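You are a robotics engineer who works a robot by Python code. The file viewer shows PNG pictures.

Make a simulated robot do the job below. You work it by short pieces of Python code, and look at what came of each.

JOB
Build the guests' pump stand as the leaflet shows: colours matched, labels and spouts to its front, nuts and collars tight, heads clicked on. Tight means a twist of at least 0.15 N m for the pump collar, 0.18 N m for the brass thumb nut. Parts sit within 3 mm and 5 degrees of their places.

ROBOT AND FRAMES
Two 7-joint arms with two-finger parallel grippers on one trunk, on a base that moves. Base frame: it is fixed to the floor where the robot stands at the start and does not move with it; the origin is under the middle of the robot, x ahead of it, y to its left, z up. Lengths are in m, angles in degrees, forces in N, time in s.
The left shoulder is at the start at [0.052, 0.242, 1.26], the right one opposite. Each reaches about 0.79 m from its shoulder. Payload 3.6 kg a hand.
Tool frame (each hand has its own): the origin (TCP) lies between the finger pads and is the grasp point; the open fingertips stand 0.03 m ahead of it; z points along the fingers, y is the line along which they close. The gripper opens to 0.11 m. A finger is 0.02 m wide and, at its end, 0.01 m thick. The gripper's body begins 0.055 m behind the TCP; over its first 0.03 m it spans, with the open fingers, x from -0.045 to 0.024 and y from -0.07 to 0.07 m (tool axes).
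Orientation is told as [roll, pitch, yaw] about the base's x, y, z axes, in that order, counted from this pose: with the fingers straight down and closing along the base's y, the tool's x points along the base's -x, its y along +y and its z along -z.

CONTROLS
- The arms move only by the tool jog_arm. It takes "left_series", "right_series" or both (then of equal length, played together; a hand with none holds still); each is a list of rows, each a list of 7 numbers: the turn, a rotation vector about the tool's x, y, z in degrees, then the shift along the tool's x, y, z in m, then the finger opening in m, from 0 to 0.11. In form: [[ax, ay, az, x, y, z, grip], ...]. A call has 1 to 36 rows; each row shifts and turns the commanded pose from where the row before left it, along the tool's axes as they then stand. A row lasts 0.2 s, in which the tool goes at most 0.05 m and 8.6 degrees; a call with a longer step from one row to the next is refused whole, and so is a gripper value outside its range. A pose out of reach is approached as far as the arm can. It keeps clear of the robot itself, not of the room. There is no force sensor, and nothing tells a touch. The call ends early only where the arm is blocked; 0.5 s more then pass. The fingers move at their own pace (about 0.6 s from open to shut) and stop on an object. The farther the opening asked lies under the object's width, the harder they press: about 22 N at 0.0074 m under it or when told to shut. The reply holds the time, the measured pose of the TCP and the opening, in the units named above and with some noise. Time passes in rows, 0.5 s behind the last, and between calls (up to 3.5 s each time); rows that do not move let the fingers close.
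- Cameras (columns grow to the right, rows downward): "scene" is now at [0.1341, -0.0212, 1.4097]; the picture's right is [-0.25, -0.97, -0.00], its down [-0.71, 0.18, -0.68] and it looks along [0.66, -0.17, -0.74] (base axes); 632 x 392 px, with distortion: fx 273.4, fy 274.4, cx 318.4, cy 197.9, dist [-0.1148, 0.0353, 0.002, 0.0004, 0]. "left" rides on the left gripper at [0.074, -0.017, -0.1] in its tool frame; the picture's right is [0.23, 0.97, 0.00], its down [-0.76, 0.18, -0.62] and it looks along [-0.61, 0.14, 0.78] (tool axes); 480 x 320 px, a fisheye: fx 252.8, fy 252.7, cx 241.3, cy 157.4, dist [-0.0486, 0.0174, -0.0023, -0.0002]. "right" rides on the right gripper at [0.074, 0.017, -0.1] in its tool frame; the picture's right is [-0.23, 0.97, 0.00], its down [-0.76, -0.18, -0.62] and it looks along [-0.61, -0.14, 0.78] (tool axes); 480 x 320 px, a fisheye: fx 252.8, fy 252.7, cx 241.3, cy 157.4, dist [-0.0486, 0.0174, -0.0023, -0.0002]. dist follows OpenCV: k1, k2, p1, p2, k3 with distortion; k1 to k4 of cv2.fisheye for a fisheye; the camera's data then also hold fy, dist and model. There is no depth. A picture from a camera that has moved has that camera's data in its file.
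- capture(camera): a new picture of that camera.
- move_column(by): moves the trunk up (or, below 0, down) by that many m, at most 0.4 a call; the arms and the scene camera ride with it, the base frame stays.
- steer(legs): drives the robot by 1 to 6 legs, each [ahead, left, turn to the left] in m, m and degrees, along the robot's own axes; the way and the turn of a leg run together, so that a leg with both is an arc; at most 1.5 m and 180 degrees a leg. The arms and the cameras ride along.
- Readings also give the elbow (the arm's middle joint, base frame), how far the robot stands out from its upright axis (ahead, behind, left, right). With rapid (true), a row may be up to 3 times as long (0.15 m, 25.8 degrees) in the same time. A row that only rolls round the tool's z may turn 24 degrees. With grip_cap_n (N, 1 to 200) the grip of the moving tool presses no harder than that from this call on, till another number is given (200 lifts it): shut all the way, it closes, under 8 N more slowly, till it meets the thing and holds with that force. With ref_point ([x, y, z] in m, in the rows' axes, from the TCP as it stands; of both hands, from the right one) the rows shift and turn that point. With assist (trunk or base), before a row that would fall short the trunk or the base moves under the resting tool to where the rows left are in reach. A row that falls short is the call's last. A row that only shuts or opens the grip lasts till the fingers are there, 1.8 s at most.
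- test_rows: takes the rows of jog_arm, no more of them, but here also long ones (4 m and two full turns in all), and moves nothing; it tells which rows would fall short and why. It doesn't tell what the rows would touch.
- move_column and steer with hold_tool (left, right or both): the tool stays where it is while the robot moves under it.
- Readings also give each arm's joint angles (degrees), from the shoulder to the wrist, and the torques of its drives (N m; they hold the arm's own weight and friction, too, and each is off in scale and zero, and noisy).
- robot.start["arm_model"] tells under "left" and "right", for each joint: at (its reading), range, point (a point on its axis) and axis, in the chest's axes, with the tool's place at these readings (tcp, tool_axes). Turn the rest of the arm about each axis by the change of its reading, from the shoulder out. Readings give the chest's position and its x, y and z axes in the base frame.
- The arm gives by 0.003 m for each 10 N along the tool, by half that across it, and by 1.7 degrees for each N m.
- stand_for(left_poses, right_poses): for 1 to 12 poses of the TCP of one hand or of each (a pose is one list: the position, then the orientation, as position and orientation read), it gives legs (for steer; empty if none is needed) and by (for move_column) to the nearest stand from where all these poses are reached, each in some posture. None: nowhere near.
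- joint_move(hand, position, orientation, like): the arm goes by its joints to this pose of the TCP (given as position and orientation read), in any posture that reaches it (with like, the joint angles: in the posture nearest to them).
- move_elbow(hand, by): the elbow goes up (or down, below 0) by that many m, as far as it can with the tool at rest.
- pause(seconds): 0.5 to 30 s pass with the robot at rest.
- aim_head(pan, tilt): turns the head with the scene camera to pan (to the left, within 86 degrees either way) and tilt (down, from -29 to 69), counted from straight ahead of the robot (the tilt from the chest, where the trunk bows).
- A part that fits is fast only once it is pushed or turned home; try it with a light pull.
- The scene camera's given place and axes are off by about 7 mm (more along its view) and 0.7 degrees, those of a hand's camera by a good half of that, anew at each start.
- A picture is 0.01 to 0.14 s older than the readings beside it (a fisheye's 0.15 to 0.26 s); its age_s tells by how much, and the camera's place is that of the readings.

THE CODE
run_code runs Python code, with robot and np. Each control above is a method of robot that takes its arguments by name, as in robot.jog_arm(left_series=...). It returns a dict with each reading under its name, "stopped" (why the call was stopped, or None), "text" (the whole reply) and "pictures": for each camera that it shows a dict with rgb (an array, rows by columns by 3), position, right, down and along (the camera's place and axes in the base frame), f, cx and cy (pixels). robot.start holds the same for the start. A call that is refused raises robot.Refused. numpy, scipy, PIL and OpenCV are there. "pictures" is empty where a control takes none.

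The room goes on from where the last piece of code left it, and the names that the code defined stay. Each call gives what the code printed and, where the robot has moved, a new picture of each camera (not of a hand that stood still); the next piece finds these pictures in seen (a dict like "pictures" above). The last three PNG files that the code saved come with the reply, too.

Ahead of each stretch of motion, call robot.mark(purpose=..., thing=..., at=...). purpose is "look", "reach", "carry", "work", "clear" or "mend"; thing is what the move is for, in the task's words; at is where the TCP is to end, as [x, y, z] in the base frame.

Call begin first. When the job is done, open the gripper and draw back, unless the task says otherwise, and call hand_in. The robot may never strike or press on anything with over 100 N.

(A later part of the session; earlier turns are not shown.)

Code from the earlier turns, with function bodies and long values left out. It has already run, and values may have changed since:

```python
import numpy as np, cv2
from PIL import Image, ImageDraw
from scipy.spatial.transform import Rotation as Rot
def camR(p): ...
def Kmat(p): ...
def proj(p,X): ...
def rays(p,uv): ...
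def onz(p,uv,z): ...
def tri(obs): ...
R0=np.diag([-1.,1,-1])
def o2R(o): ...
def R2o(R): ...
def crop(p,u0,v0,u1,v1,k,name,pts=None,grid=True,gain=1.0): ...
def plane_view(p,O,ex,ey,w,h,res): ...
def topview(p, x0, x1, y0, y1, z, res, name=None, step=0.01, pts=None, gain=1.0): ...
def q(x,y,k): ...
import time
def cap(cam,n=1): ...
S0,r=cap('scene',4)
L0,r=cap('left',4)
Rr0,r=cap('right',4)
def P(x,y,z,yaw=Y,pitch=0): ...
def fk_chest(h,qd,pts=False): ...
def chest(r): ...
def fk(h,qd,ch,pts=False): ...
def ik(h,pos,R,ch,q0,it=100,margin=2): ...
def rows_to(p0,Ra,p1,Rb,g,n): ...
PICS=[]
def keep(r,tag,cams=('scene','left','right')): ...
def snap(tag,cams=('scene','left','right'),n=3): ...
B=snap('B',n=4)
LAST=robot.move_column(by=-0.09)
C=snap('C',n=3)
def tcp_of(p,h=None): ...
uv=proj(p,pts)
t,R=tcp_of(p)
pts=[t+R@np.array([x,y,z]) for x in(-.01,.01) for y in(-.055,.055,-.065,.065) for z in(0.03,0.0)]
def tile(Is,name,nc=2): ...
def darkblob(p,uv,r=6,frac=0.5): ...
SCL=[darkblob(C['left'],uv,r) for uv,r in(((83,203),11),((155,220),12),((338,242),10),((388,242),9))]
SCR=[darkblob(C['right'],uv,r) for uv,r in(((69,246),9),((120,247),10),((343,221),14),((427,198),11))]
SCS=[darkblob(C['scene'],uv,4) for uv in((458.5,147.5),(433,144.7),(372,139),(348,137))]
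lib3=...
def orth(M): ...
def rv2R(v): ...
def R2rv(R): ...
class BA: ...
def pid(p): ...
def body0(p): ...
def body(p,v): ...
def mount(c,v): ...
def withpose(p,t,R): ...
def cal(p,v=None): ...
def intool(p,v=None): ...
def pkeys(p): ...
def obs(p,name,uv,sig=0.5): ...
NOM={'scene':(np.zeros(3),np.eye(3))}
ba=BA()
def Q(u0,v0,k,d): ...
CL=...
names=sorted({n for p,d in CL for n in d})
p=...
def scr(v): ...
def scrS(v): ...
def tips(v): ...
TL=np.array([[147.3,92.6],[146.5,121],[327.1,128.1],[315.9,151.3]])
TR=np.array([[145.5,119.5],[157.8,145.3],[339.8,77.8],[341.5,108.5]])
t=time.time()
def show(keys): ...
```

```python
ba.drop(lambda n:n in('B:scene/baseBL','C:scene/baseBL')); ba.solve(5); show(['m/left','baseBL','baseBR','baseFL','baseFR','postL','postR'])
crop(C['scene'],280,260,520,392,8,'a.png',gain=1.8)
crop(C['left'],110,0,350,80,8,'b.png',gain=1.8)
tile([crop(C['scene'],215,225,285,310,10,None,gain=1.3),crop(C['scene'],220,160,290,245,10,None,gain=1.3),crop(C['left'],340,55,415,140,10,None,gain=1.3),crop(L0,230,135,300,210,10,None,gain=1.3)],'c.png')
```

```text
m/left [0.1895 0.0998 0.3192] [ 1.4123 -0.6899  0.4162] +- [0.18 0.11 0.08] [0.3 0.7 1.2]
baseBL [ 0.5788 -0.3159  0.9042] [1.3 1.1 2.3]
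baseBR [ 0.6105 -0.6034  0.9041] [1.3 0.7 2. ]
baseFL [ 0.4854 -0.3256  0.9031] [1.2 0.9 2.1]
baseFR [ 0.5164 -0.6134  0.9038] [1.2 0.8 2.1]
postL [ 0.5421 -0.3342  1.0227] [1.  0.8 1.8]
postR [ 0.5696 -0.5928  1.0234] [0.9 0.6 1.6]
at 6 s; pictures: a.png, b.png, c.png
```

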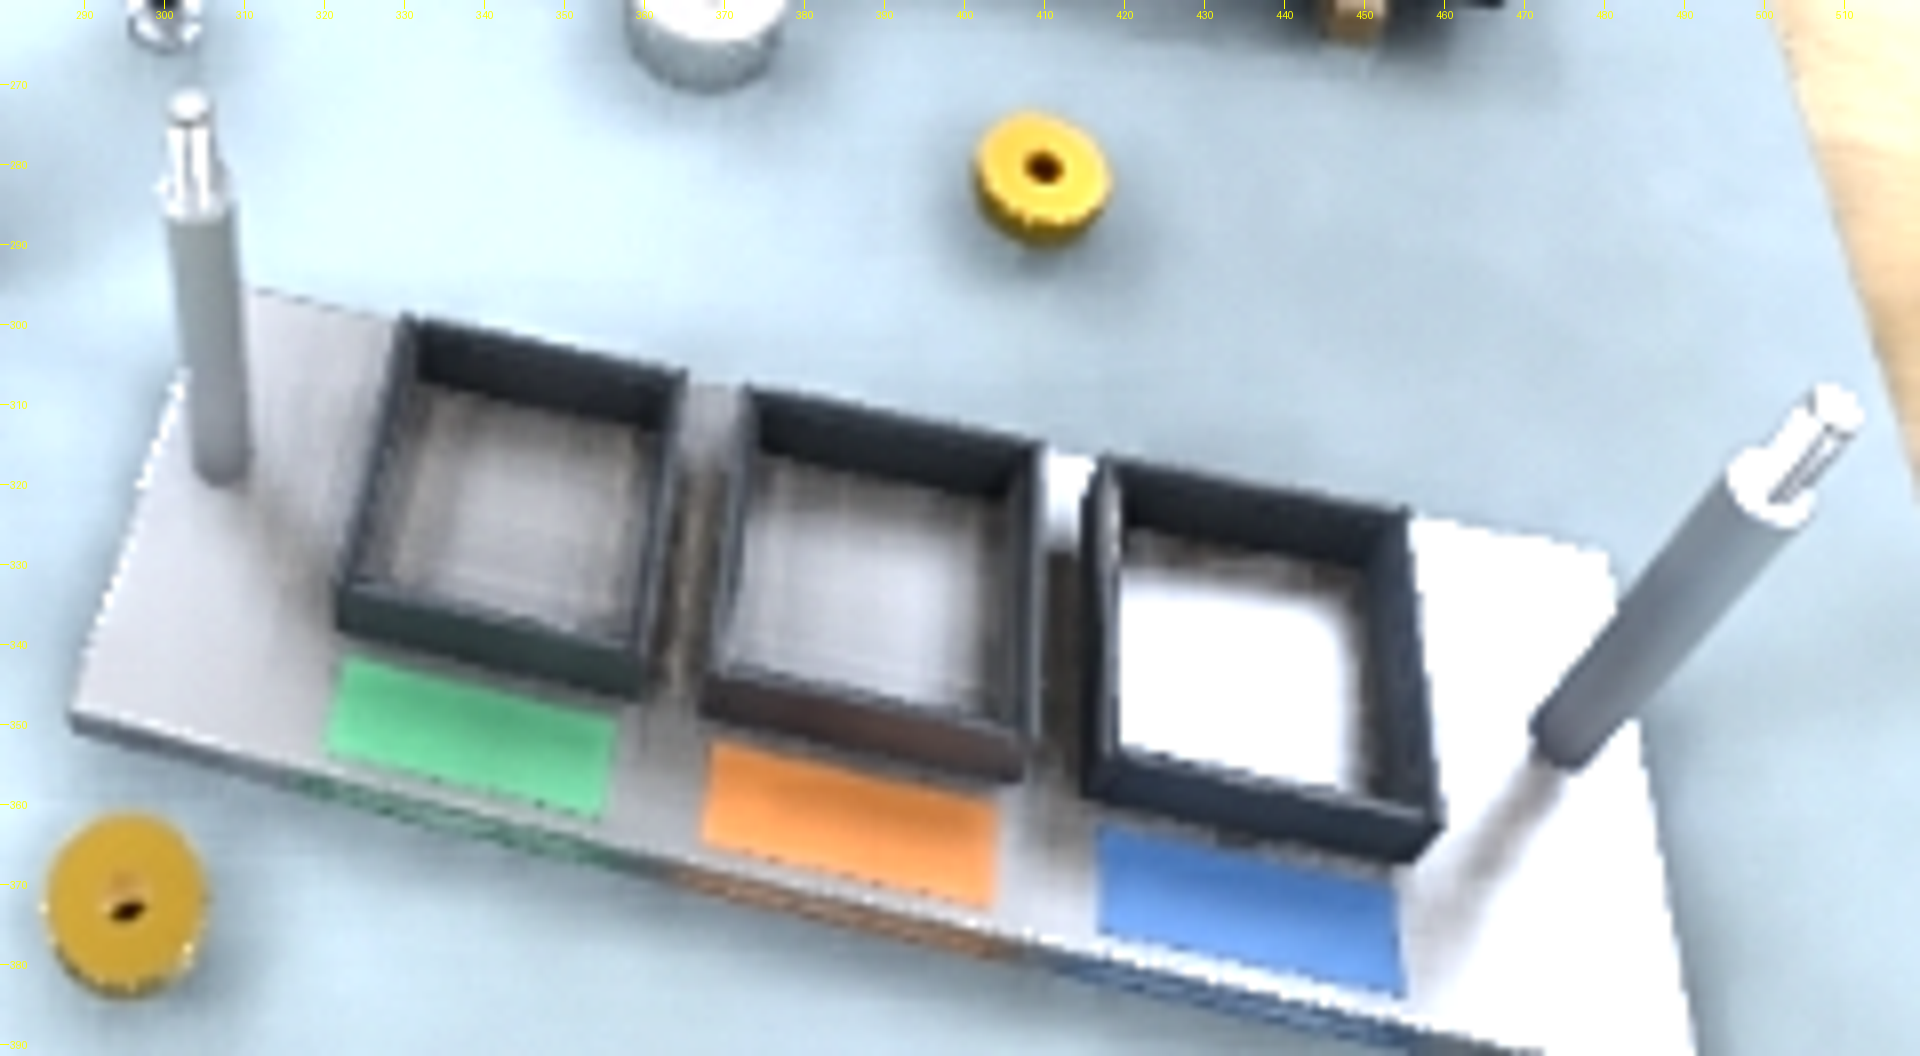

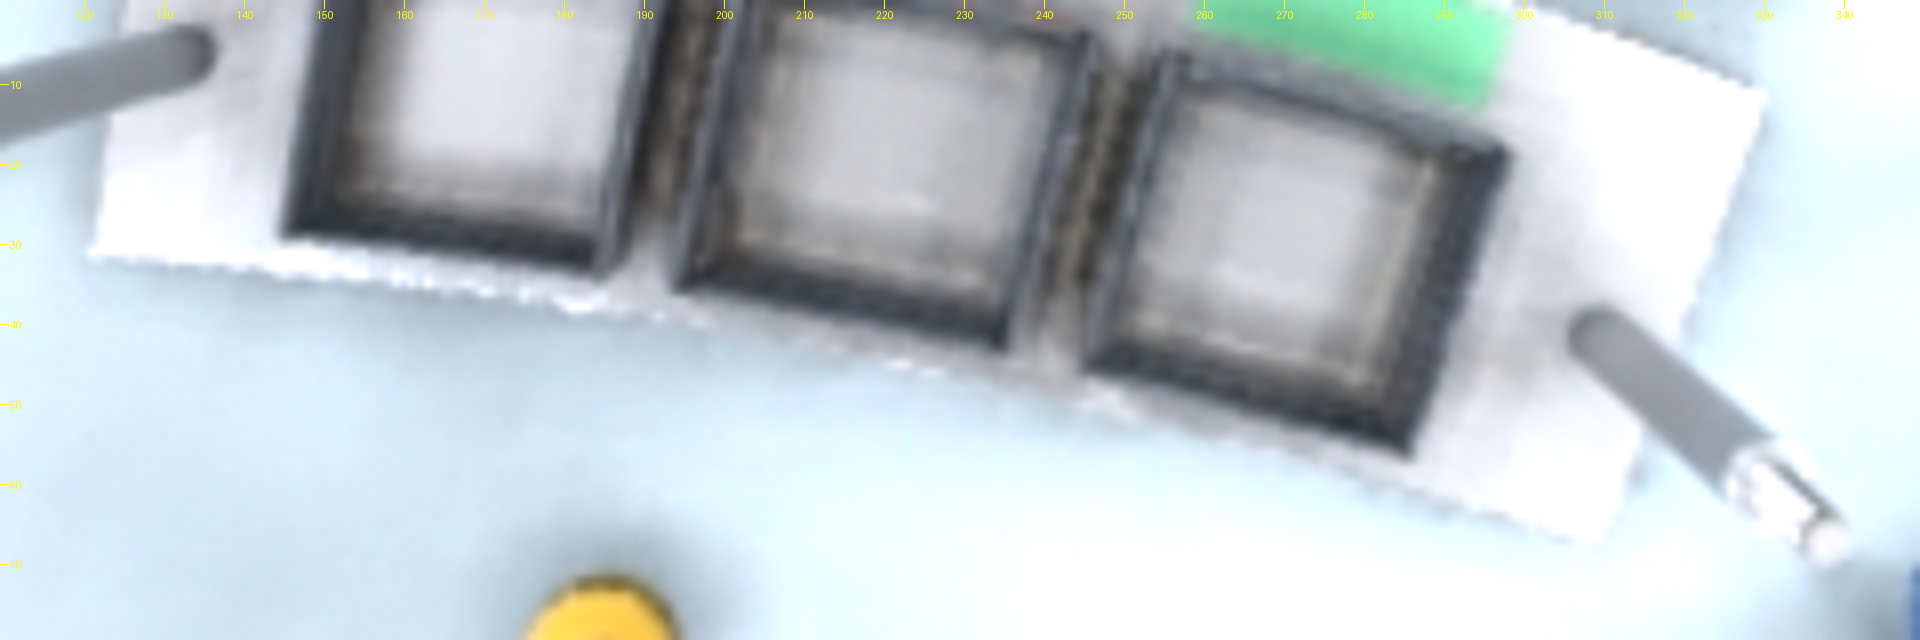

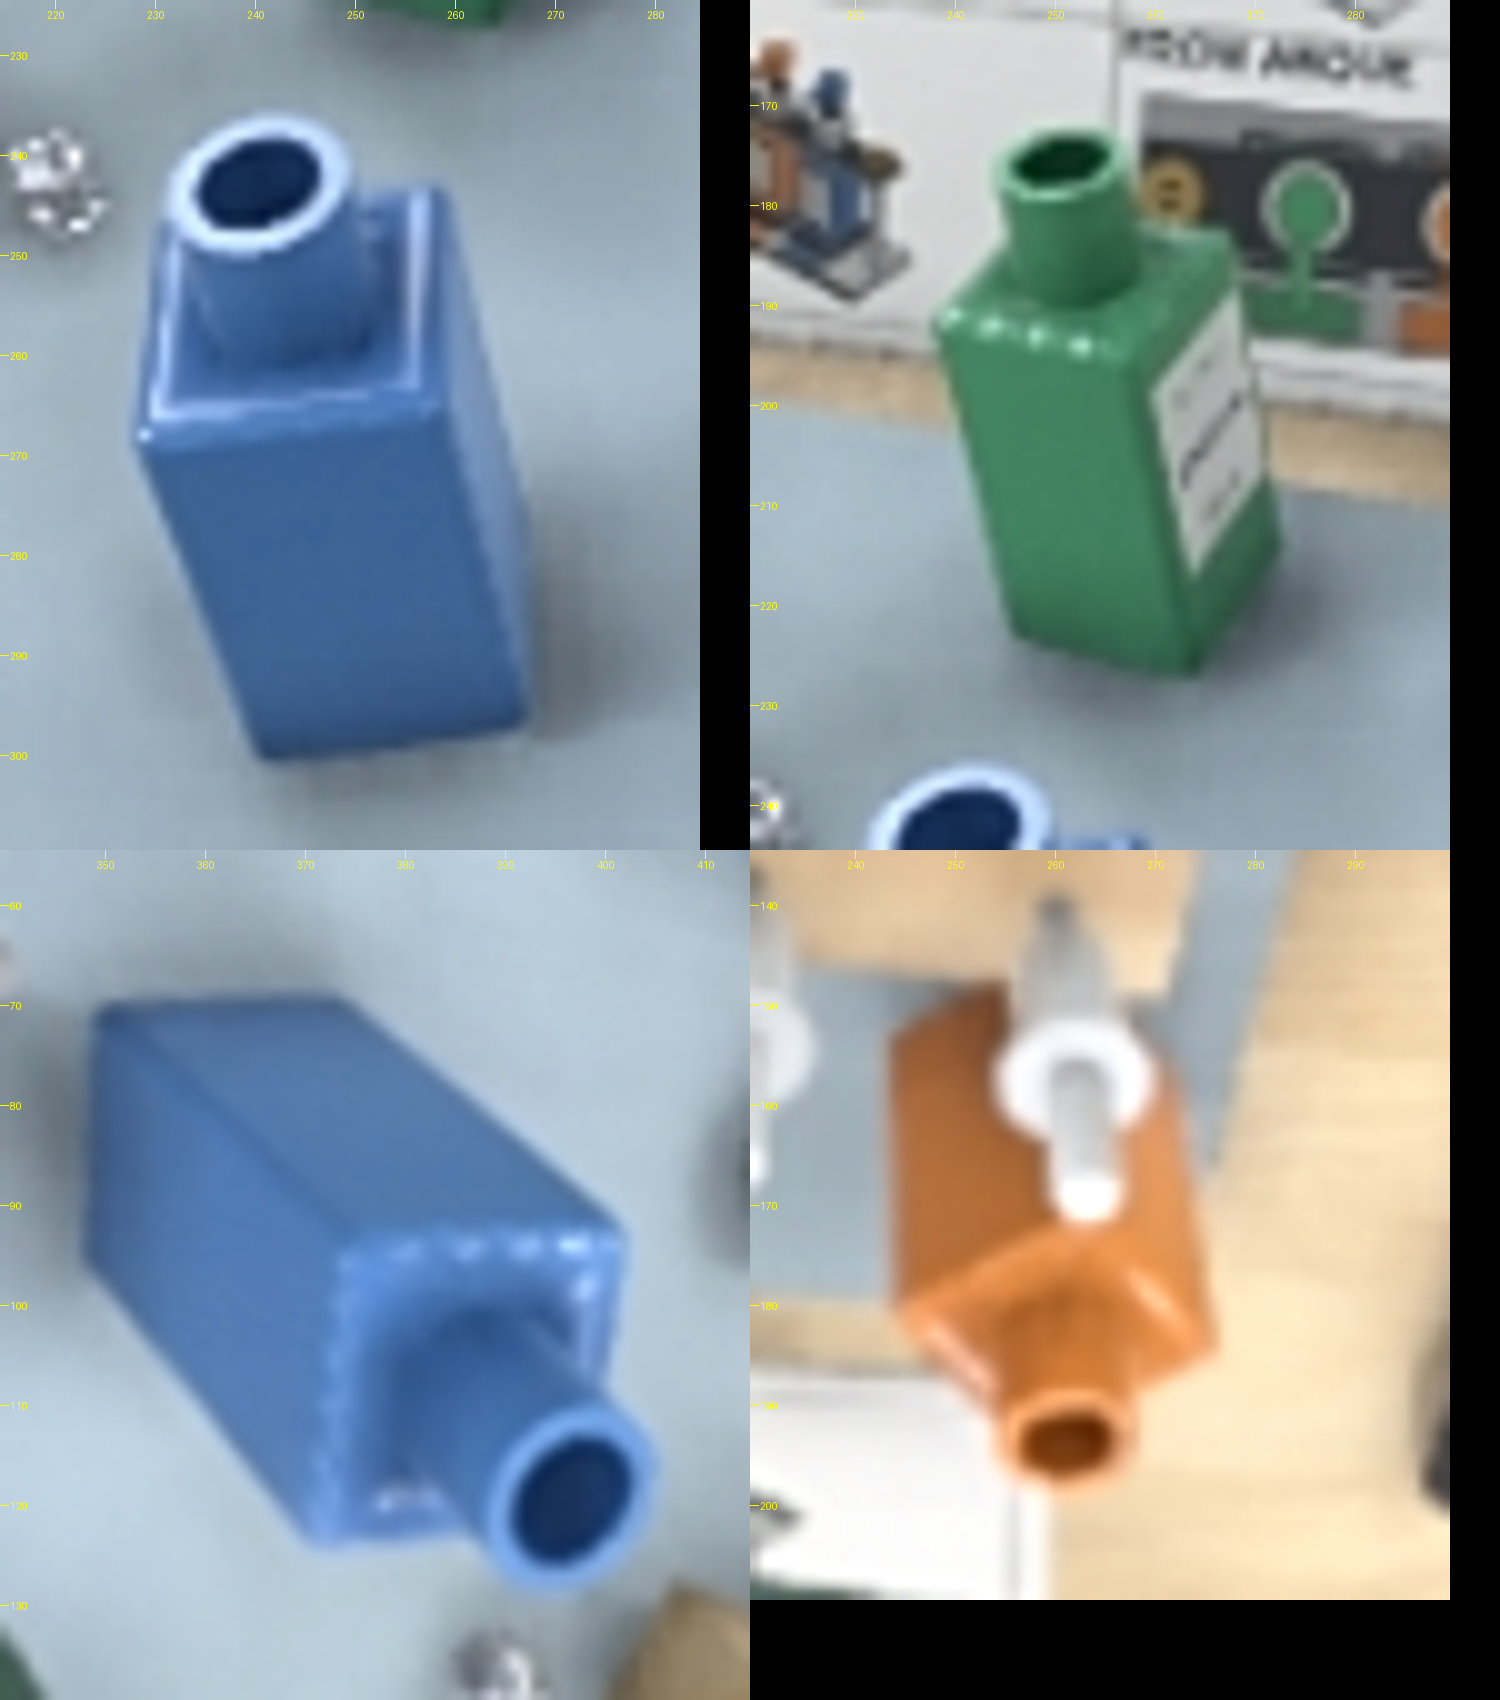

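```python
lib4=r'''
from scipy.ndimage import map_coordinates
EDG={}
def seg(a,b,n=8,m=0.12):
    a=np.array(a,float);b=np.array(b,float); t=np.linspace(m,1-m,n)[:,None]
    P=a+(b-a)*t; return P,P+(b-a)/np.linalg.norm(b-a)*1e-4
def circ(c,r,n=20,a0=0,a1=360,R=None):
    a=np.radians(a0+(a1-a0)*(np.arange(n)+.5)/n); o=[]
    for d in(0,1e-2):
        X=np.stack([r*np.cos(a+d),r*np.sin(a+d),0*a],1)
        o.append((X if R is None else X@R.T)+np.array(c[:3]))
    return tuple(o)
def cylsides(c0,c1,r,eye,n=6,m=0.15):
    c0=np.array(c0,float);c1=np.array(c1,float); ax=(c1-c0)/np.linalg.norm(c1-c0)
    d=eye-c0; d=d-ax*(d@ax); D=np.linalg.norm(d); d=d/D; s_=np.cross(ax,d); ca=r/D; sa=np.sqrt(1-ca*ca)
    return cat(*[seg(c0+r*(ca*d+g*sa*s_),c1+r*(ca*d+g*sa*s_),n,m) for g in(1,-1)])
def cat(*cs): return np.vstack([c[0] for c in cs]),np.vstack([c[1] for c in cs])
def find_edges(pc,P,P2,w=2.0,minc=6,mask=None,pol=0,chroma=False):
    uv=proj(pc,P); t=proj(pc,P2)-uv; t/=np.linalg.norm(t,axis=1)[:,None]; n=np.stack([-t[:,1],t[:,0]],1)
    im=pc['rgb'].astype(np.float32); ss=np.arange(-w-1,w+1.01,0.1)
    if chroma: im=im-im.mean(2,keepdims=True)*0.8
    prof=0
    for dt in(-.7,0,.7):
        U=uv[:,None,:]+ss[None,:,None]*n[:,None,:]+dt*t[:,None,:]
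        prof=prof+cv2.remap(im,U[...,0].astype(np.float32),U[...,1].astype(np.float32),cv2.INTER_CUBIC)/3
    dp=prof[:,14:]-prof[:,:-14]; sc=ss[7:-7]
    g=np.linalg.norm(dp,axis=2)/1.4/np.sqrt(3)
    if pol: g=g*(np.sign(dp.sum(2))==pol)
    k=(g*np.exp(-0.5*(sc/(1.2*w))**2)).argmax(1); off=np.zeros(len(k)); ok=np.zeros(len(k),bool)
    H,W=im.shape[:2]
    for i in range(len(k)):
        j=k[i]
        while j+1<len(sc) and g[i,j+1]>g[i,j]: j+=1
        while j>0 and g[i,j-1]>g[i,j]: j-=1
        if j<2 or j>len(sc)-3 or g[i,j]<minc: continue
        a,b=max(0,j-6),min(len(sc),j+7); ww=np.maximum(g[i,a:b]-0.75*g[i,j],0)
        off[i]=(ww*sc[a:b]).sum()/ww.sum(); ok[i]=2<uv[i,0]<W-3 and 2<uv[i,1]<H-3
    m=uv+n*off[:,None]
    if mask is not None: ok&=mask(m)
    return m,n,ok
def edge(p,name,keys,curve,w=2.0,sig=0.5,tool=False,**kw):
    C_=intool if tool else cal
    ks=(['m/'+p['cam']] if tool else pkeys(p))+list(keys)
    pc=C_(p,ba.v); eye=pc['position'].copy(); P,P2=curve(ba.v,eye); m,n,ok=find_edges(pc,P,P2,w,**kw)
    if ok.sum()<2: ba.drop(lambda x:x==pid(p)+'/'+name); return 0
    def f(v): return ((proj(C_(p,v),curve(v,eye)[0][ok])-m[ok])*n[ok]).sum(1)/sig
    ba.term(pid(p)+'/'+name,ks,f); EDG[pid(p)+'/'+name]=(p,curve,m[ok],tool,eye); return ok.sum()
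def overlay(p,pref='',k=8,pad=8,gain=1.3,name=None,box=None):
    mod=[];mea=[]; live={t[0] for t in ba.terms}
    for key,(pp,curve,m,tool,eye) in EDG.items():
        if key.startswith(pid(p)+'/'+pref) and key in live:
            mod.append(proj((intool if tool else cal)(p,ba.v),curve(ba.v,eye)[0])); mea.append(m)
    mod=np.vstack(mod);mea=np.vstack(mea)
    u0,v0=np.maximum(mod.min(0)-pad,0).astype(int); u1,v1=(mod.max(0)+pad).astype(int)
    if box: u0,v0,u1,v1=box
    I=crop(p,u0,v0,u1,v1,k,None,pts=mod,gain=gain); D=ImageDraw.Draw(I)
    for u,v in mea:
        x=(u-u0+.5)*k; y=(v-v0+.5)*k; D.ellipse([x-1,y-1,x+1,y+1],fill=(0,255,0))
    if name: I.save(name)
    return I
def Rz(a): c,s_=np.cos(a),np.sin(a); return np.array([[c,-s_,0],[s_,c,0],[0,0,1.]])
def boxsil(c,R,hx,hy,z0,z1,eye,top=True,n=6,ch=0.0):
    # silhouette edges of a box (vertical edges chamfered by ch)
    e=R.T@(eye-c); ring=[(hx,-hy+ch),(hx,hy-ch),(hx-ch,hy),(-hx+ch,hy),(-hx,hy-ch),(-hx,-hy+ch),(-hx+ch,-hy),(hx-ch,-hy)] if ch else [(hx,-hy),(hx,hy),(-hx,hy),(-hx,-hy)]
    return ring,e
'''
open('lib4.py','w').write(lib4); exec(lib4)
ZM=0.893
def ray_pts(p,d,z): return {k:onz(cal(p),uv,z) for k,uv in d.items()}
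d=Q(215,225,10,dict(b1=(257,762),b2=(528,722)));print(ray_pts(C['scene'],d,ZM))
d=Q(340,55,10,dict(b0=(82,1260-850),b1=(93,1002-850),b2=(350,995-850)));print(ray_pts(C['left'],d,ZM))
d=Q(220,160,10,dict(g0=(1010-750,640),g1=(1195-750,682),g2=(1283-750,545)));print(ray_pts(C['scene'],d,ZM))
d=Q(230,135,10,dict(o0=(888-750,1312-850),o1=(1067-750,1225-850),o2=(1220-750,1355-850)));print(ray_pts(L0,d,0.987))
print(tri([(cal(C['scene']),Q(215,225,10,dict(a=(137,452)))['a']),(cal(C['left']),Q(340,55,10,dict(a=(630,1235-850)))['a'])]))
print(tri([(cal(C['scene']),Q(215,225,10,dict(a=(447,190)))['a']),(cal(C['left']),Q(340,55,10,dict(a=(310,1550-850)))['a'])]))
a=Q(280,260,8,dict(gBL=(402,313),gBR=(687,370),oBL=(745,384),oBR=(1045,440),bBL=(1102,455),bBR=(1412,508),gFL=(333,590),gFR=(643,660),oFL=(703,673),oFR=(1035,738)))
b=Q(110,0,8,dict(gBL=(1412,460),gBR=(1083,372),oBL=(1008,352),oBR=(670,293),bBL=(605,275),bBR=(280,238),gFL=(1515,148),gFR=(1165,48),oFL=(1095,33)))
for k in b: print(k,*tri([(cal(C['scene']),a[k]),(cal(C['left']),b[k])]))
```

```text
{'b1': array([ 0.5338, -0.2068,  0.893 ]), 'b2': array([ 0.5583, -0.2489,  0.893 ])}
{'b0': array([ 0.5975, -0.2268,  0.893 ]), 'b1': array([ 0.5561, -0.2493,  0.893 ]), 'b2': array([ 0.5325, -0.2063,  0.893 ])}
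{'g0': array([ 0.7105, -0.1083,  0.893 ]), 'g1': array([ 0.7128, -0.1567,  0.893 ]), 'g2': array([ 0.7615, -0.1538,  0.893 ])}
{'o0': array([0.674 , 0.0678, 0.987 ]), 'o1': array([0.644 , 0.0962, 0.987 ]), 'o2': array([0.6714, 0.1366, 0.987 ])}
(array([ 0.5333, -0.2073,  0.985 ]), [[-0.3, -0.5], [-0.4, -0.5]])
(array([ 0.5973, -0.2272,  0.9863]), [[-0.2, -0.3], [-0.3, -0.4]])
gBL [ 0.5748 -0.3614  0.9244] [[-0.0, -0.0], [-0.0, -0.0]]
gBR [ 0.5803 -0.4196  0.9262] [[-0.1, -0.1], [-0.2, -0.1]]
oBL [ 0.5814 -0.4319  0.9253] [[0.2, 0.1], [0.2, 0.1]]
oBR [ 0.5888 -0.4897  0.9242] [[-0.3, -0.1], [-0.4, -0.1]]
bBL [ 0.5885 -0.5009  0.9251] [[-0.2, -0.0], [-0.2, -0.0]]
bBR [ 0.5956 -0.5594  0.925 ] [[-0.4, -0.0], [-0.4, -0.0]]
gFL [ 0.5159 -0.3676  0.9229] [[-0.1, -0.1], [-0.1, -0.1]]
gFR [ 0.5227 -0.4262  0.9218] [[0.3, 0.1], [0.3, 0.2]]
oFL [ 0.5243 -0.4373  0.9209] [[0.4, 0.2], [0.5, 0.2]]
at 6 s; pictures: none, as the robot has not moved
```

```python
ba.add('zm',[0.893],0.01)
ba.add('bdim',[0.024,0.092,0.124,0.0095,0.013,0.0005],np.array([0.002,0.003,0.003,0.002,0.002,0.0005])) # half width, shoulder, height, r in, r out, corner cut
# yaw = direction of the label's normal
ba.add('Bblue',[0.565,-0.218,np.radians(29)],0.1); ba.add('Bgreen',[0.735,-0.132,np.radians(-87)],0.1); ba.add('Borange',[0.672,0.101,np.radians(-40)],0.1)
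def bottle_curves(c,R,bd,eye,parts='mvb',zlo=0.0):
    h,zs,zt,ri,ro,cc=bd; e=R.T@(eye-c); out=[]
    W=lambda x,y,z:c+R@np.array([x,y,z])
    if 'm' in parts: out.append(circ(W(0,0,zt),ri,16,R=R))
    if 'n' in parts: out.append(cylsides(W(0,0,zs+0.008),W(0,0,zt),ro,eye,4))
    cor=[(1,1),(-1,1),(-1,-1),(1,-1)]; nrm=[(0,1),(-1,0),(0,-1),(1,0)]
    vis=[e[0]*a+e[1]*b>0.024 for a,b in nrm]
    for i in range(4):
        if 'v' in parts and vis[i]!=vis[i-1]:
            a,b=cor[i]; out.append(seg(W(a*(h-cc),b*(h-cc),zlo+0.004),W(a*(h-cc),b*(h-cc),zs-0.004),10))
        if 'b' in parts and vis[i]:
            a,b=cor[i];a2,b2=cor[(i+1)%4]; out.append(seg(W(a*h,b*h,0.0005),W(a2*h,b2*h,0.0005),7,0.18))
    return cat(*out)
def mk_bottle(n,parts='mvb'):
    return lambda v,eye:bottle_curves(np.r_[v[n][:2],v['zm']],Rz(v[n][2]),v['bdim'],eye,parts)
ba.add('stand',[0.5558,-0.4635,np.radians(6.1)],0.1)
ba.add('sdim',[0.029,0.07,0.031,0.011,0.13,0.130,0.006,0.0035,0.110],0.003) # pocket half, pitch, pocket top, base top, post y, post top, post r, stud r, shoulder
ba.add('patch',[-0.034,-0.051,0.025],0.005)
def SW(v,x,y,z): return np.r_[v['stand'][:2],v['zm']]+Rz(v['stand'][2])@np.array([x,y,z])
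def pocket_curves(ks=(1,0,-1)):
    def f(v,eye):
        h,pt,zt,zb=v['sdim'][:4]; e=Rz(v['stand'][2]).T@(eye-SW(v,0,0,0)); out=[]
        for k in ks:
            y=k*pt
            out.append(seg(SW(v,h,y-h,zt if e[0]<0.029 else zb),SW(v,h,y+h,zt if e[0]<0.029 else zb),6))
            if e[0]<-0.04: out.append(seg(SW(v,-h,y-h,zb),SW(v,-h,y+h,zb),6))
            for g in(1,-1):
                if k*g==1:
                    z=zt if g*(e[1]-k*0.07)<0.029 else zb; out.append(seg(SW(v,-h,y+g*h,z),SW(v,h,y+g*h,z),6))
        return cat(*out)
    return f
def post_curves(ks=(1,-1),zlo=0.02,zhi=0.105):
    return lambda v,eye:cat(*[cylsides(SW(v,0,k*v['sdim'][4],zlo),SW(v,0,k*v['sdim'][4],zhi),v['sdim'][6],eye,8,0.05) for k in ks])
def patch_curves(v,eye):
    a,b,h=v['patch']; zb=v['sdim'][3]+0.0003; out=[]
    for k in(1,0,-1):
        y=k*v['sdim'][1]; c=[SW(v,a,y-h,zb),SW(v,a,y+h,zb),SW(v,b,y+h,zb),SW(v,b,y-h,zb)]
        out+=[seg(c[i],c[(i+1)%4],5 if i%2==0 else 2,0.15 if i%2==0 else 0.35) for i in range(4)]
    return cat(*out)
for k,kk in(('postL',1),('postR',-1)):
    ba.term('tie/'+k,[k,'stand','sdim','zm'],lambda v,k=k,kk=kk:(v[k]-SW(v,0,kk*v['sdim'][4],v['sdim'][5]))/0.0002)
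for k in('blue','green','orange'):
    ba.term('tie/'+k,[k,'B'+k,'bdim','zm'],lambda v,k=k:(v[k]-np.r_[v['B'+k][:2],v['zm']+v['bdim'][2]])/0.0002)
for k in('matBR','matFL'): ba.term('tie/'+k,[k,'zm'],lambda v,k=k:(v[k][2:]-v['zm'])/0.001)
for k in('baseBL','baseBR','baseFL','baseFR'): ba.term('tie/'+k,[k,'zm','sdim'],lambda v,k=k:(v[k][2:]-v['zm']-v['sdim'][3])/0.0005)
SK=['stand','sdim','zm']
def fit_all(w):
    for p in(S0,Rr0,B['scene'],B['left'],C['scene'],C['left']): edge(p,'eblue',['Bblue','bdim','zm'],mk_bottle('Bblue'),w)
    for p in(S0,B['scene'],C['scene']): edge(p,'egreen',['Bgreen','bdim','zm'],mk_bottle('Bgreen'),w)
    edge(L0,'egreen',['Bgreen','bdim','zm'],mk_bottle('Bgreen','vb'),w)
    for p in(L0,B['left'],C['left']): edge(p,'eorange',['Borange','bdim','zm'],mk_bottle('Borange','mv'),w)
    for p in(S0,B['scene'],C['scene']): edge(p,'eorange',['Borange','bdim','zm'],mk_bottle('Borange','m'),w)
    for p in(B['scene'],B['left'],C['scene'],C['left'],B['right'],C['right']):
        edge(p,'spock',SK,pocket_curves(),w); edge(p,'spost',SK,post_curves(),w)
    for p in(S0,L0,Rr0,B['scene'],C['scene'],B['right'],C['right'],C['left']): edge(p,'spatch',SK+['patch'],patch_curves,w,chroma=True)
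t=time.time()
fit_all(2.0); ba.solve(3); fit_all(1.2); ba.solve(3); print(time.time()-t); ba.bad(2)
show(['m/left','m/scene','zm','bdim','Bblue','Bgreen','Borange','stand','sdim','patch'])
print([np.degrees(ba.v[k][2]) for k in('Bblue','Bgreen','Borange','stand')])
tile([overlay(C['scene'],'s',7),overlay(C['left'],'s',6)],'a.png',1)
tile([overlay(C['scene'],'eblue'),overlay(C['left'],'eblue'),overlay(C['scene'],'egreen'),overlay(L0,'egreen'),overlay(L0,'eorange'),overlay(C['left'],'eorange')],'b.png',3)
```

```text
9.054541110992432
  bad start:left/baseFL [-3.   0.3]
  bad start:right/postL [0.3 3.4]
m/left [0.2384 0.0634 0.3406] [ 1.5705 -0.5824  0.5574] +- [0.09 0.08 0.07] [0.2 0.5 1.1]
m/scene [-0.189  -0.2446  1.5139] [4.2352 5.5182 0.1207] +- [0.09 0.1  0.08] [0.8 1.  1.2]
zm [0.8939] [1.6]
bdim [ 0.0235  0.092   0.1234  0.0093  0.013  -0.0001] [0.2 3.  0.5 0.1 2.  0.2]
Bblue [ 0.5649 -0.2186  0.4898] [0.8 0.8 6.4]
Bgreen [ 0.7335 -0.1332 -1.5085] [ 1.1  1.  10.9]
Borange [ 0.6719  0.1017 -0.7721] [ 1.2  1.4 17.1]
stand [ 0.5555 -0.4636  0.1049] [0.7 0.4 1.5]
sdim [0.0292 0.0699 0.0311 0.0117 0.1296 0.1298 0.0063 0.0035 0.11  ] [0.1 0.2 0.6 0.5 0.3 0.7 0.1 3.  3. ]
patch [-0.0333 -0.0513  0.026 ] [0.2 0.2 0.1]
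[np.float64(28.060640178394358), np.float64(-86.43219815448829), np.float64(-44.23808879192294), np.float64(6.012172649801122)]
at 6 s; pictures: a.png, b.png
```

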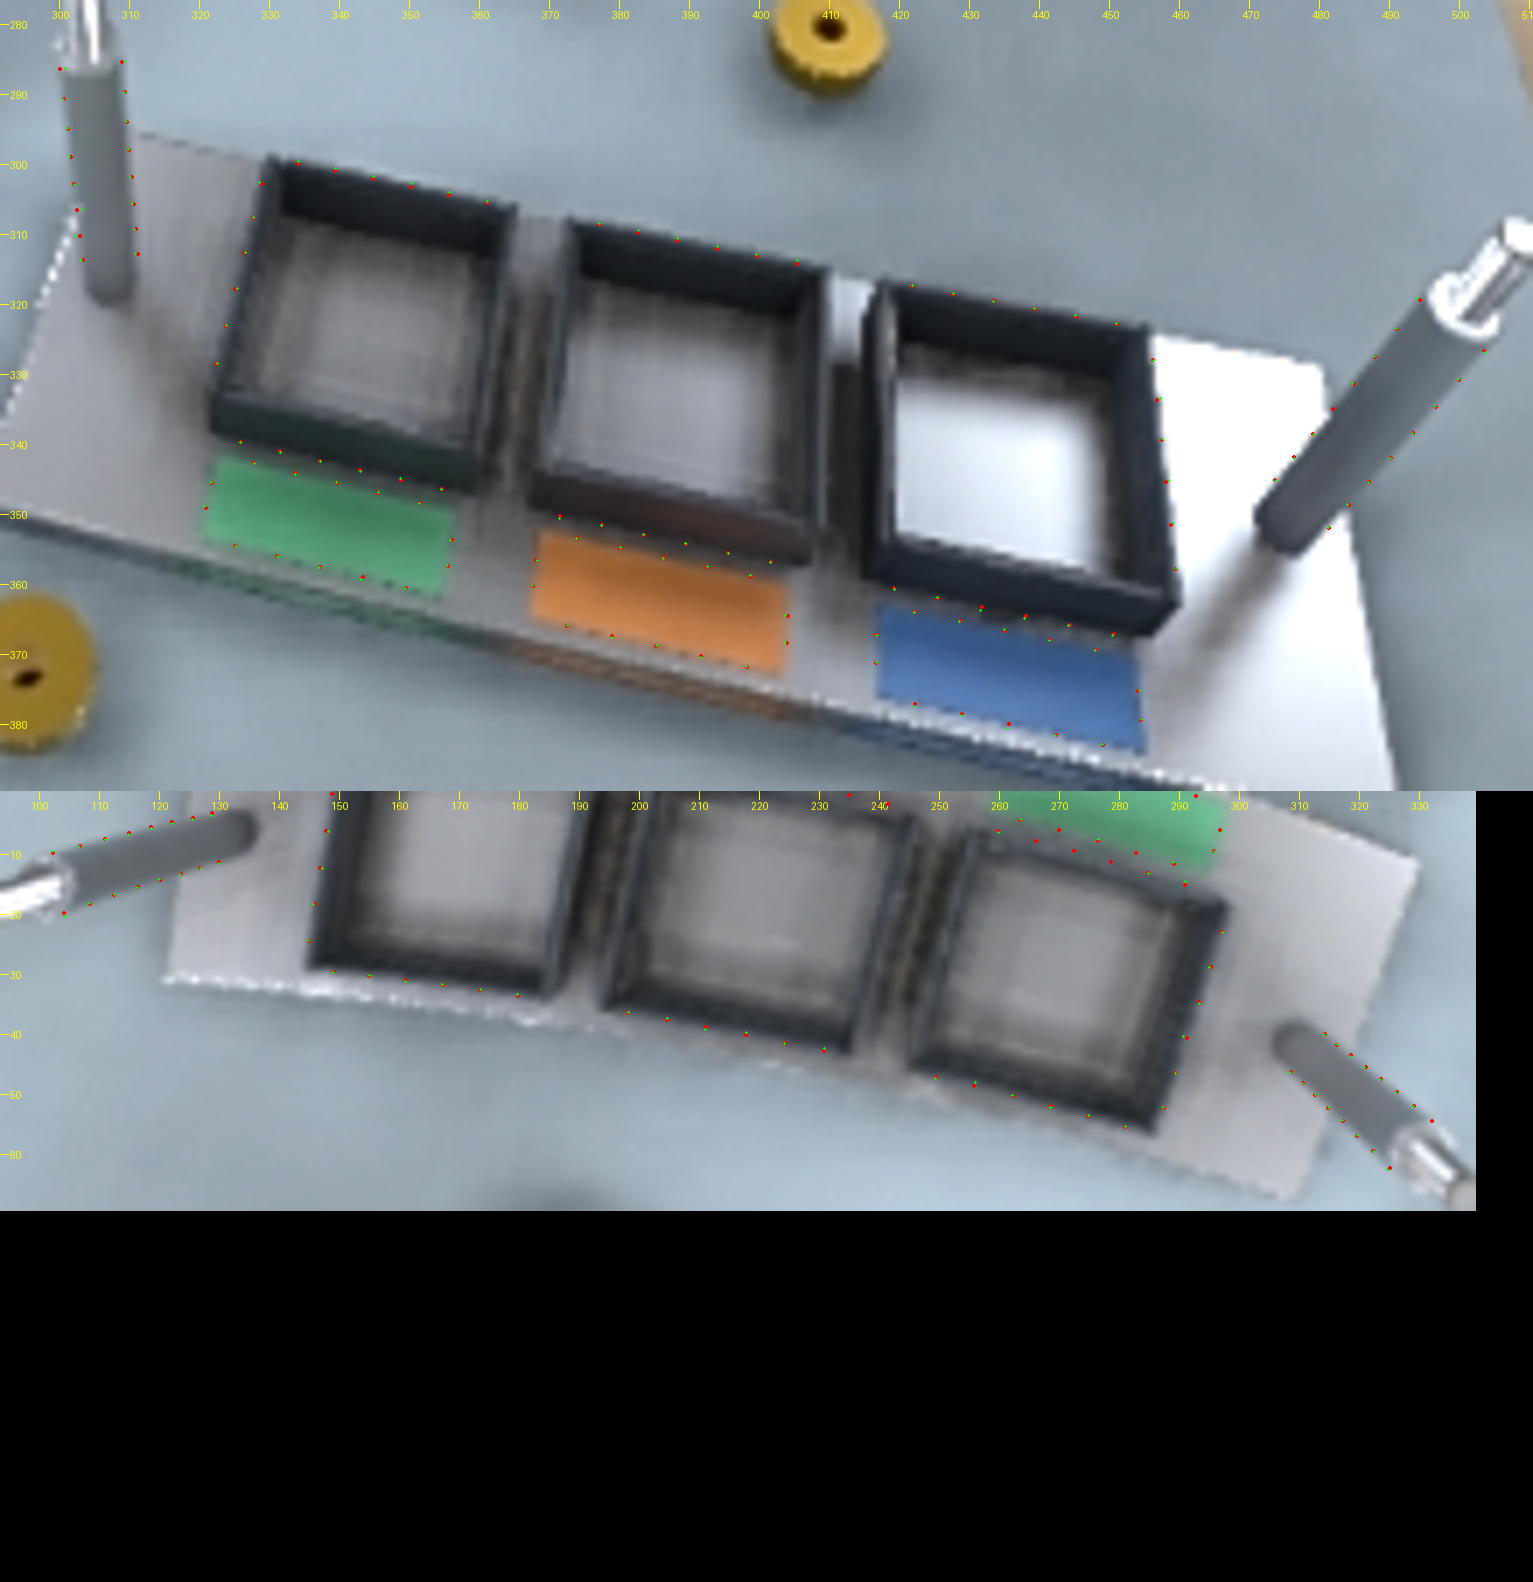

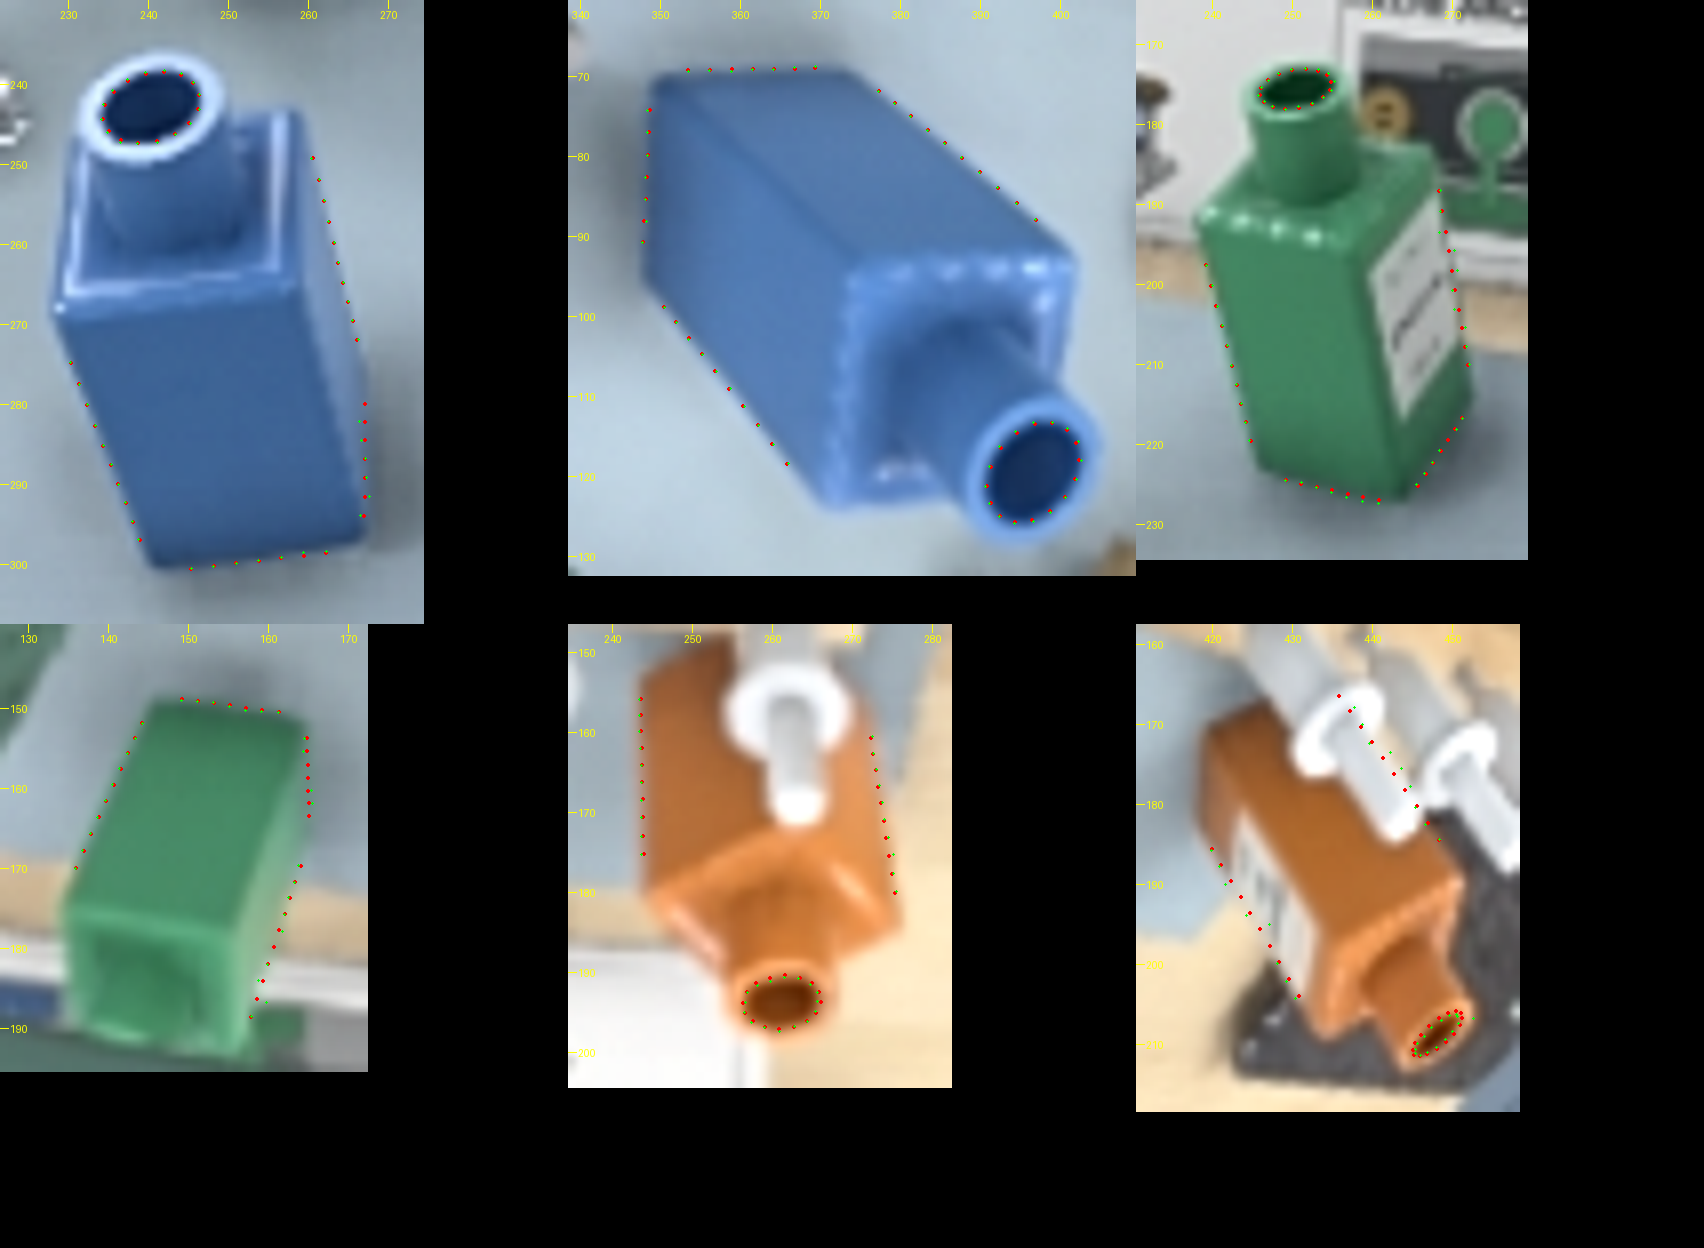

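```python
lib5=r'''
def YR(yaw,pitch=0,roll=0):
    return Rz(np.radians(yaw))@Rot.from_euler('xy',[roll,pitch],degrees=True).as_matrix()@R0
def sample_path(W,blend=0.04):
    # W: list of 7-vectors x,y,z,yaw,pitch,roll,grip ; corners are rounded
    W=[np.array(w,float) for w in W]; out=[W[0]]; cur=W[0]
    L=lambda a,b:max(np.linalg.norm(b[:3]-a[:3]),1e-9)
    for i in range(1,len(W)):
        if i<len(W)-1:
            fa=min(0.5,blend/L(W[i-1],W[i])); fb=min(0.5,blend/L(W[i],W[i+1]))
            a=W[i]+(W[i-1]-W[i])*fa; b=W[i]+(W[i+1]-W[i])*fb
            out+=[cur+(a-cur)*t for t in np.linspace(0,1,30)[1:]]
            out+=[(1-t)**2*a+2*t*(1-t)*W[i]+t*t*b for t in np.linspace(0,1,20)[1:]]; cur=b
        else: out+=[cur+(W[i]-cur)*t for t in np.linspace(0,1,30)[1:]]
    return np.array(out)
def timed(D,v=0.04,w=8.0,ramp=2.0,nmin=1):
    d=np.diff(D,axis=0); c=np.maximum(np.linalg.norm(d[:,:3],axis=1)/v,np.linalg.norm(d[:,3:6],axis=1)/w)+1e-9
    s_=np.r_[0,np.cumsum(c)]; S=s_[-1]; n=max(nmin,int(np.ceil(S+min(ramp,S))))
    t=(np.arange(n)+.5); sp=np.minimum(1,np.minimum(t,n-t)/ramp) if ramp>0 else np.ones(n)
    while (sp/sp.sum()*S).max()>1.02:
        n+=1; t=(np.arange(n)+.5); sp=np.minimum(1,np.minimum(t,n-t)/ramp)
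    ss=np.cumsum(sp)/sp.sum()*S
    return np.stack([np.interp(ss,s_,D[:,k]) for k in range(7)],1)
def to_rows(c0,T):
    rows=[]; a=np.array(c0,float)
    for b in T:
        Ra=YR(*a[3:6]);Rb=YR(*b[3:6]); rv=np.degrees(R2rv(Ra.T@Rb)); sh=Ra.T@(b[:3]-a[:3])
        rv[np.abs(rv)<1e-7]=0; sh[np.abs(sh)<1e-9]=0
        rows.append([float(x) for x in np.r_[rv,sh,np.clip(b[6],0,0.11)]]); a=b
    return rows
def wp(base,**kw):
    w=np.array(base,float).copy()
    for k,val in kw.items():
        if k=='p': w[:len(val)]=val
        elif k=='d': w[:len(val)]+=val
        elif k=='dz': w[2]+=val
        else: w[['x','y','z','yaw','pitch','roll','g'].index(k)]=val
    return w
def chain(h,kws,start=None):
    W=[np.array(CMD[h] if start is None else start,float)]
    for k in kws: W.append(wp(W[-1],**k))
    return W
def plan(h,kws,v=0.04,w=8.0,blend=0.04,ramp=2.0,nmin=1,start=None):
    return timed(sample_path(chain(h,kws,start),blend),v,w,ramp,nmin)
def hold(T,n,g=None):
    e=np.array(T[-1],float).copy()
    if g is not None: e[6]=g
    return np.vstack([T,np.tile(e,(n,1))])
def simj(h,T,q0=None):
    qq=np.array(LAST[h+'_joint angles'] if q0 is None else q0); ch=chest(LAST); Qs=[]; worst=0
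    for b in T:
        qq,e=ik(h,b[:3],YR(*b[3:6]),ch,qq); Qs.append(qq); worst=max(worst,e)
    return np.array(Qs),worst
def test(h,T):
    if len(T)>36: T=T[np.unique(np.linspace(0,len(T)-1,36).round().astype(int))]
    return robot.test_rows(**{h+'_series':to_rows(CMD[h],T)})['text']
LOG=[]
def report(h):
    r=LAST; c=CMD[h]; e=np.array(r[h+'_position'])-c[:3]; er=np.degrees(R2rv(o2R(r[h+'_orientation'])@YR(*c[3:6]).T))
    LOG.append((h,r['time'],c.copy(),e,er,r[h+'_joint angles'],r[h+'_joint torques'],r[h+'_gripper_width']))
    print('t%.1f %s cmd'%(r['time'],h),c[:3].round(4),c[3:6].round(1),'err mm',(e*1000).round(1),'deg',er.round(1),'w',r[h+'_gripper_width'],'stop',r['stopped'])
    print('    q',r[h+'_joint angles'],'tq',r[h+'_joint torques'],'chest z',r['chest position'][2],'elb',r[h+'_elbow'])
def run(h,T,quiet=False,**kw):
    global LAST
    T=np.atleast_2d(T); k=int(np.ceil(len(T)/36))
    for part in np.array_split(T,k):
        LAST=robot.jog_arm(**{h+'_series':to_rows(CMD[h],part)},**kw); CMD[h]=part[-1].copy()
        extra=[l for l in LAST['text'].split('\n') if not l.startswith(('time','left_','right_','trunk travel','robot x','stands out','chest','head pan'))]
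        if extra: print('  !!',extra)
        if LAST['stopped'] or any('short' in l for l in extra):
            report(h); raise RuntimeError('move ended early')
    if not quiet: report(h)
    return LAST
def mark(purpose,thing,at): robot.mark(purpose=purpose,thing=thing,at=[round(float(x),3) for x in at[:3]])
def predcam(h,w):
    R=YR(*w[3:6]); tm,Rm=mount(h,ba.v); return withpose(C[h],w[:3]+R@tm,R@Rm)
'''
open('lib5.py','w').write(lib5); exec(lib5)
t,R=body(C['left'],ba.v); print(t,R2o(R)); t2,R2=body(C['right'],ba.v); print(t2,R2o(R2))
CMD={'left':np.r_[0.5818,-0.4275,1.1606,7.2,0,0,0.11],'right':np.r_[0.5357,-0.7835,1.1648,7.2,0,0,0.11]}
b=Q(195,100,10,dict(TL=(110,90),BL=(85,1065),BR=(1395,1240)))
BL_=onz(cal(B['scene']),b['BL'],0.890); BR_=onz(cal(B['scene']),b['BR'],0.890); print(BL_,BR_)
print(tri([(cal(B['scene']),b['BR']),(cal(S0),q(1013,408,3)),(cal(B['left']),Q(100,0,5,dict(a=(808,801)))['a'])]))
print(tri([(cal(B['scene']),b['TL']),(cal(C['scene']),np.array([189.6,81.5]))]))
print(tri([(cal(S0),q(947,160,3)),(cal(C['scene']),np.array([333.5,99.8]))]))
crop(C['scene'],180,70,345,210,9,'a.png')
```

```text
[ 0.5814 -0.4274  1.1609] [-0.003  -0.3242  7.2216]
[ 0.5362 -0.7838  1.1649] [-0.0023 -0.1812  7.1411]
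[0.7803 0.1304 0.89  ] [ 0.8398 -0.2787  0.89  ]
(array([ 0.8495, -0.2753,  0.8795]), [[-0.2, 0.2], [0.1, 0.0], [-0.1, 0.3]])
(array([0.9252, 0.1557, 1.1458]), [[-0.7, 0.3], [0.7, -0.4]])
(array([ 0.9704, -0.238 ,  1.1102]), [[0.0, 0.2], [0.0, -0.2]])
at 6 s; pictures: a.png
```

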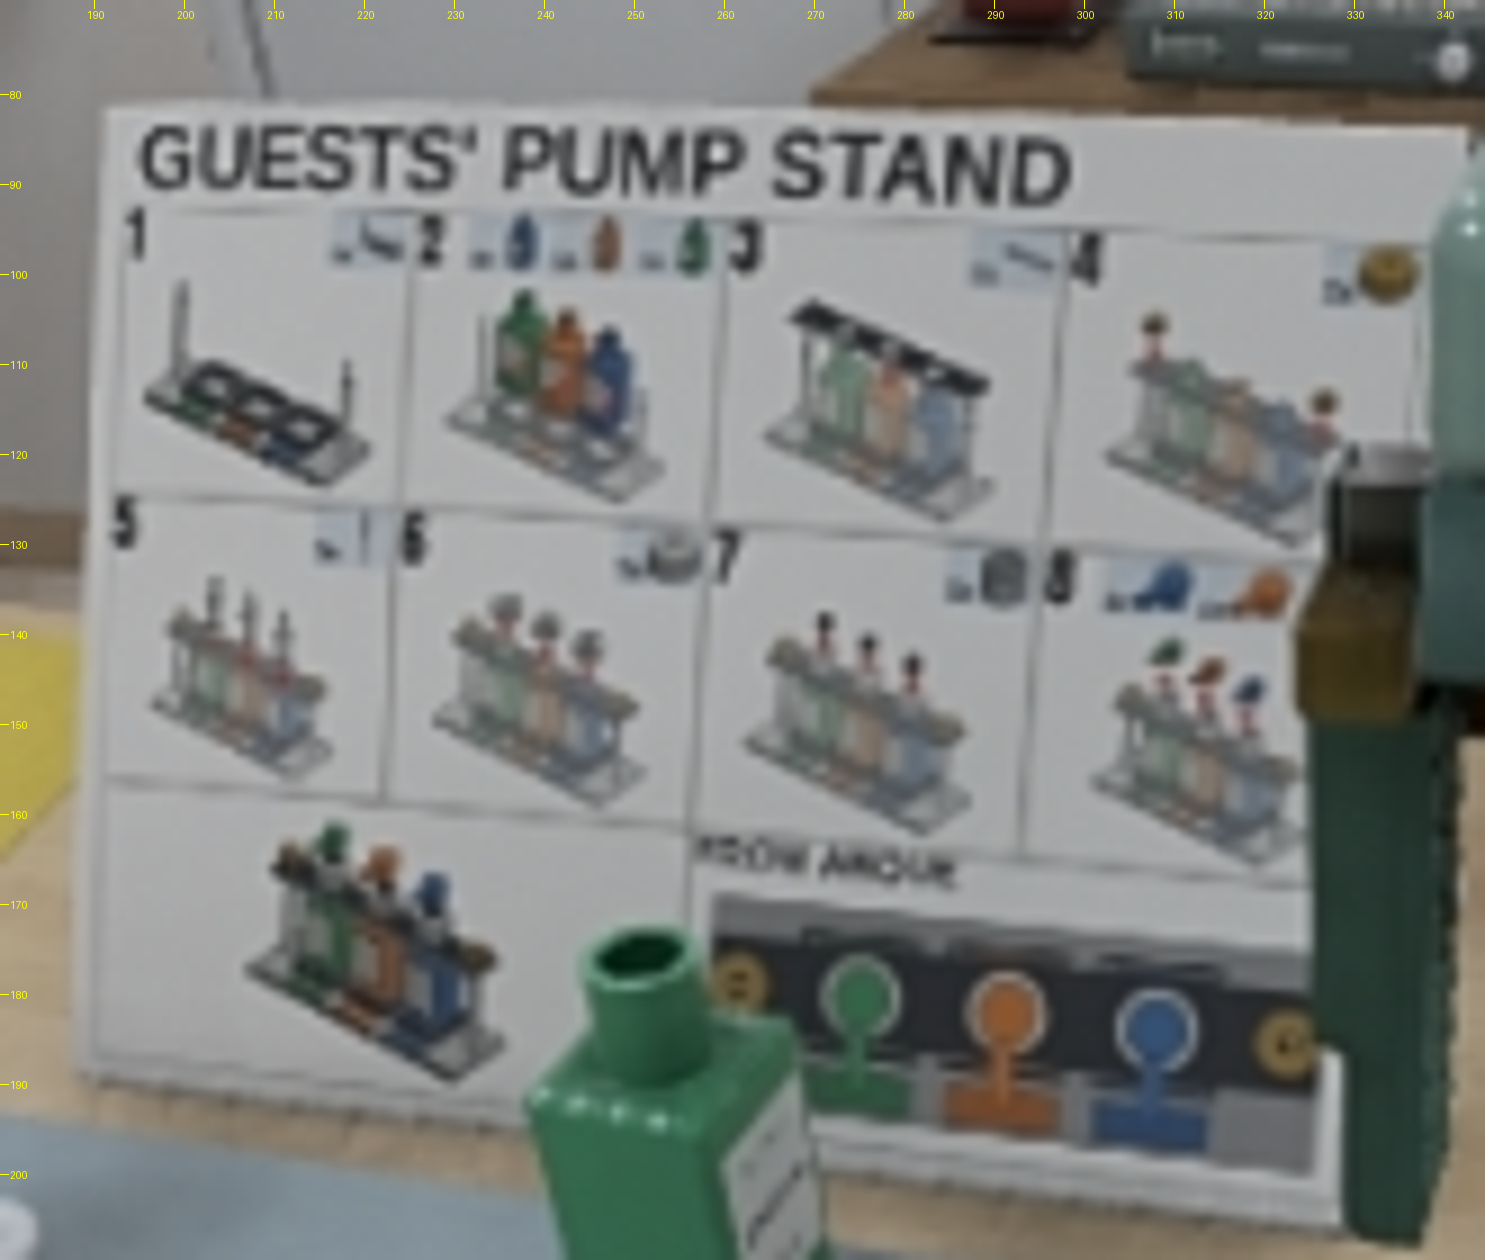

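```python
T=plan('left',[dict(p=[0.742,-0.135,1.115],yaw=3.6,pitch=-32)])
Qs,e=simj('left',T); print(len(T),e,Qs[-1].round(0)); print(test('left',T))
pc=predcam('left',T[-1])
ex=(BR_-BL_)/np.linalg.norm(BR_-BL_); TL_=np.array([0.9252,0.1557,1.1458]); up=TL_-BL_; 
for a,b in((0.03,0.33),(0.97,0.33),(0.5,0.6),(0.75,0.6),(0.97,0.88),(0.5,0.88)): print(a,b,proj(pc,BL_+(BR_-BL_)*a+up*b))
```

```text
11 0.00012733526083369916 [120.  50. -99.  96. 107. -85.  70.]
every row is in reach
0.03 0.33 [[406.2748 119.3561]]
0.97 0.33 [[130.1792  69.2007]]
0.5 0.6 [[273.9491 152.3424]]
0.75 0.6 [[189.9427 140.0146]]
0.97 0.88 [[120.237  191.8595]]
0.5 0.88 [[263.2107 214.6814]]
at 6 s; pictures: scene
```

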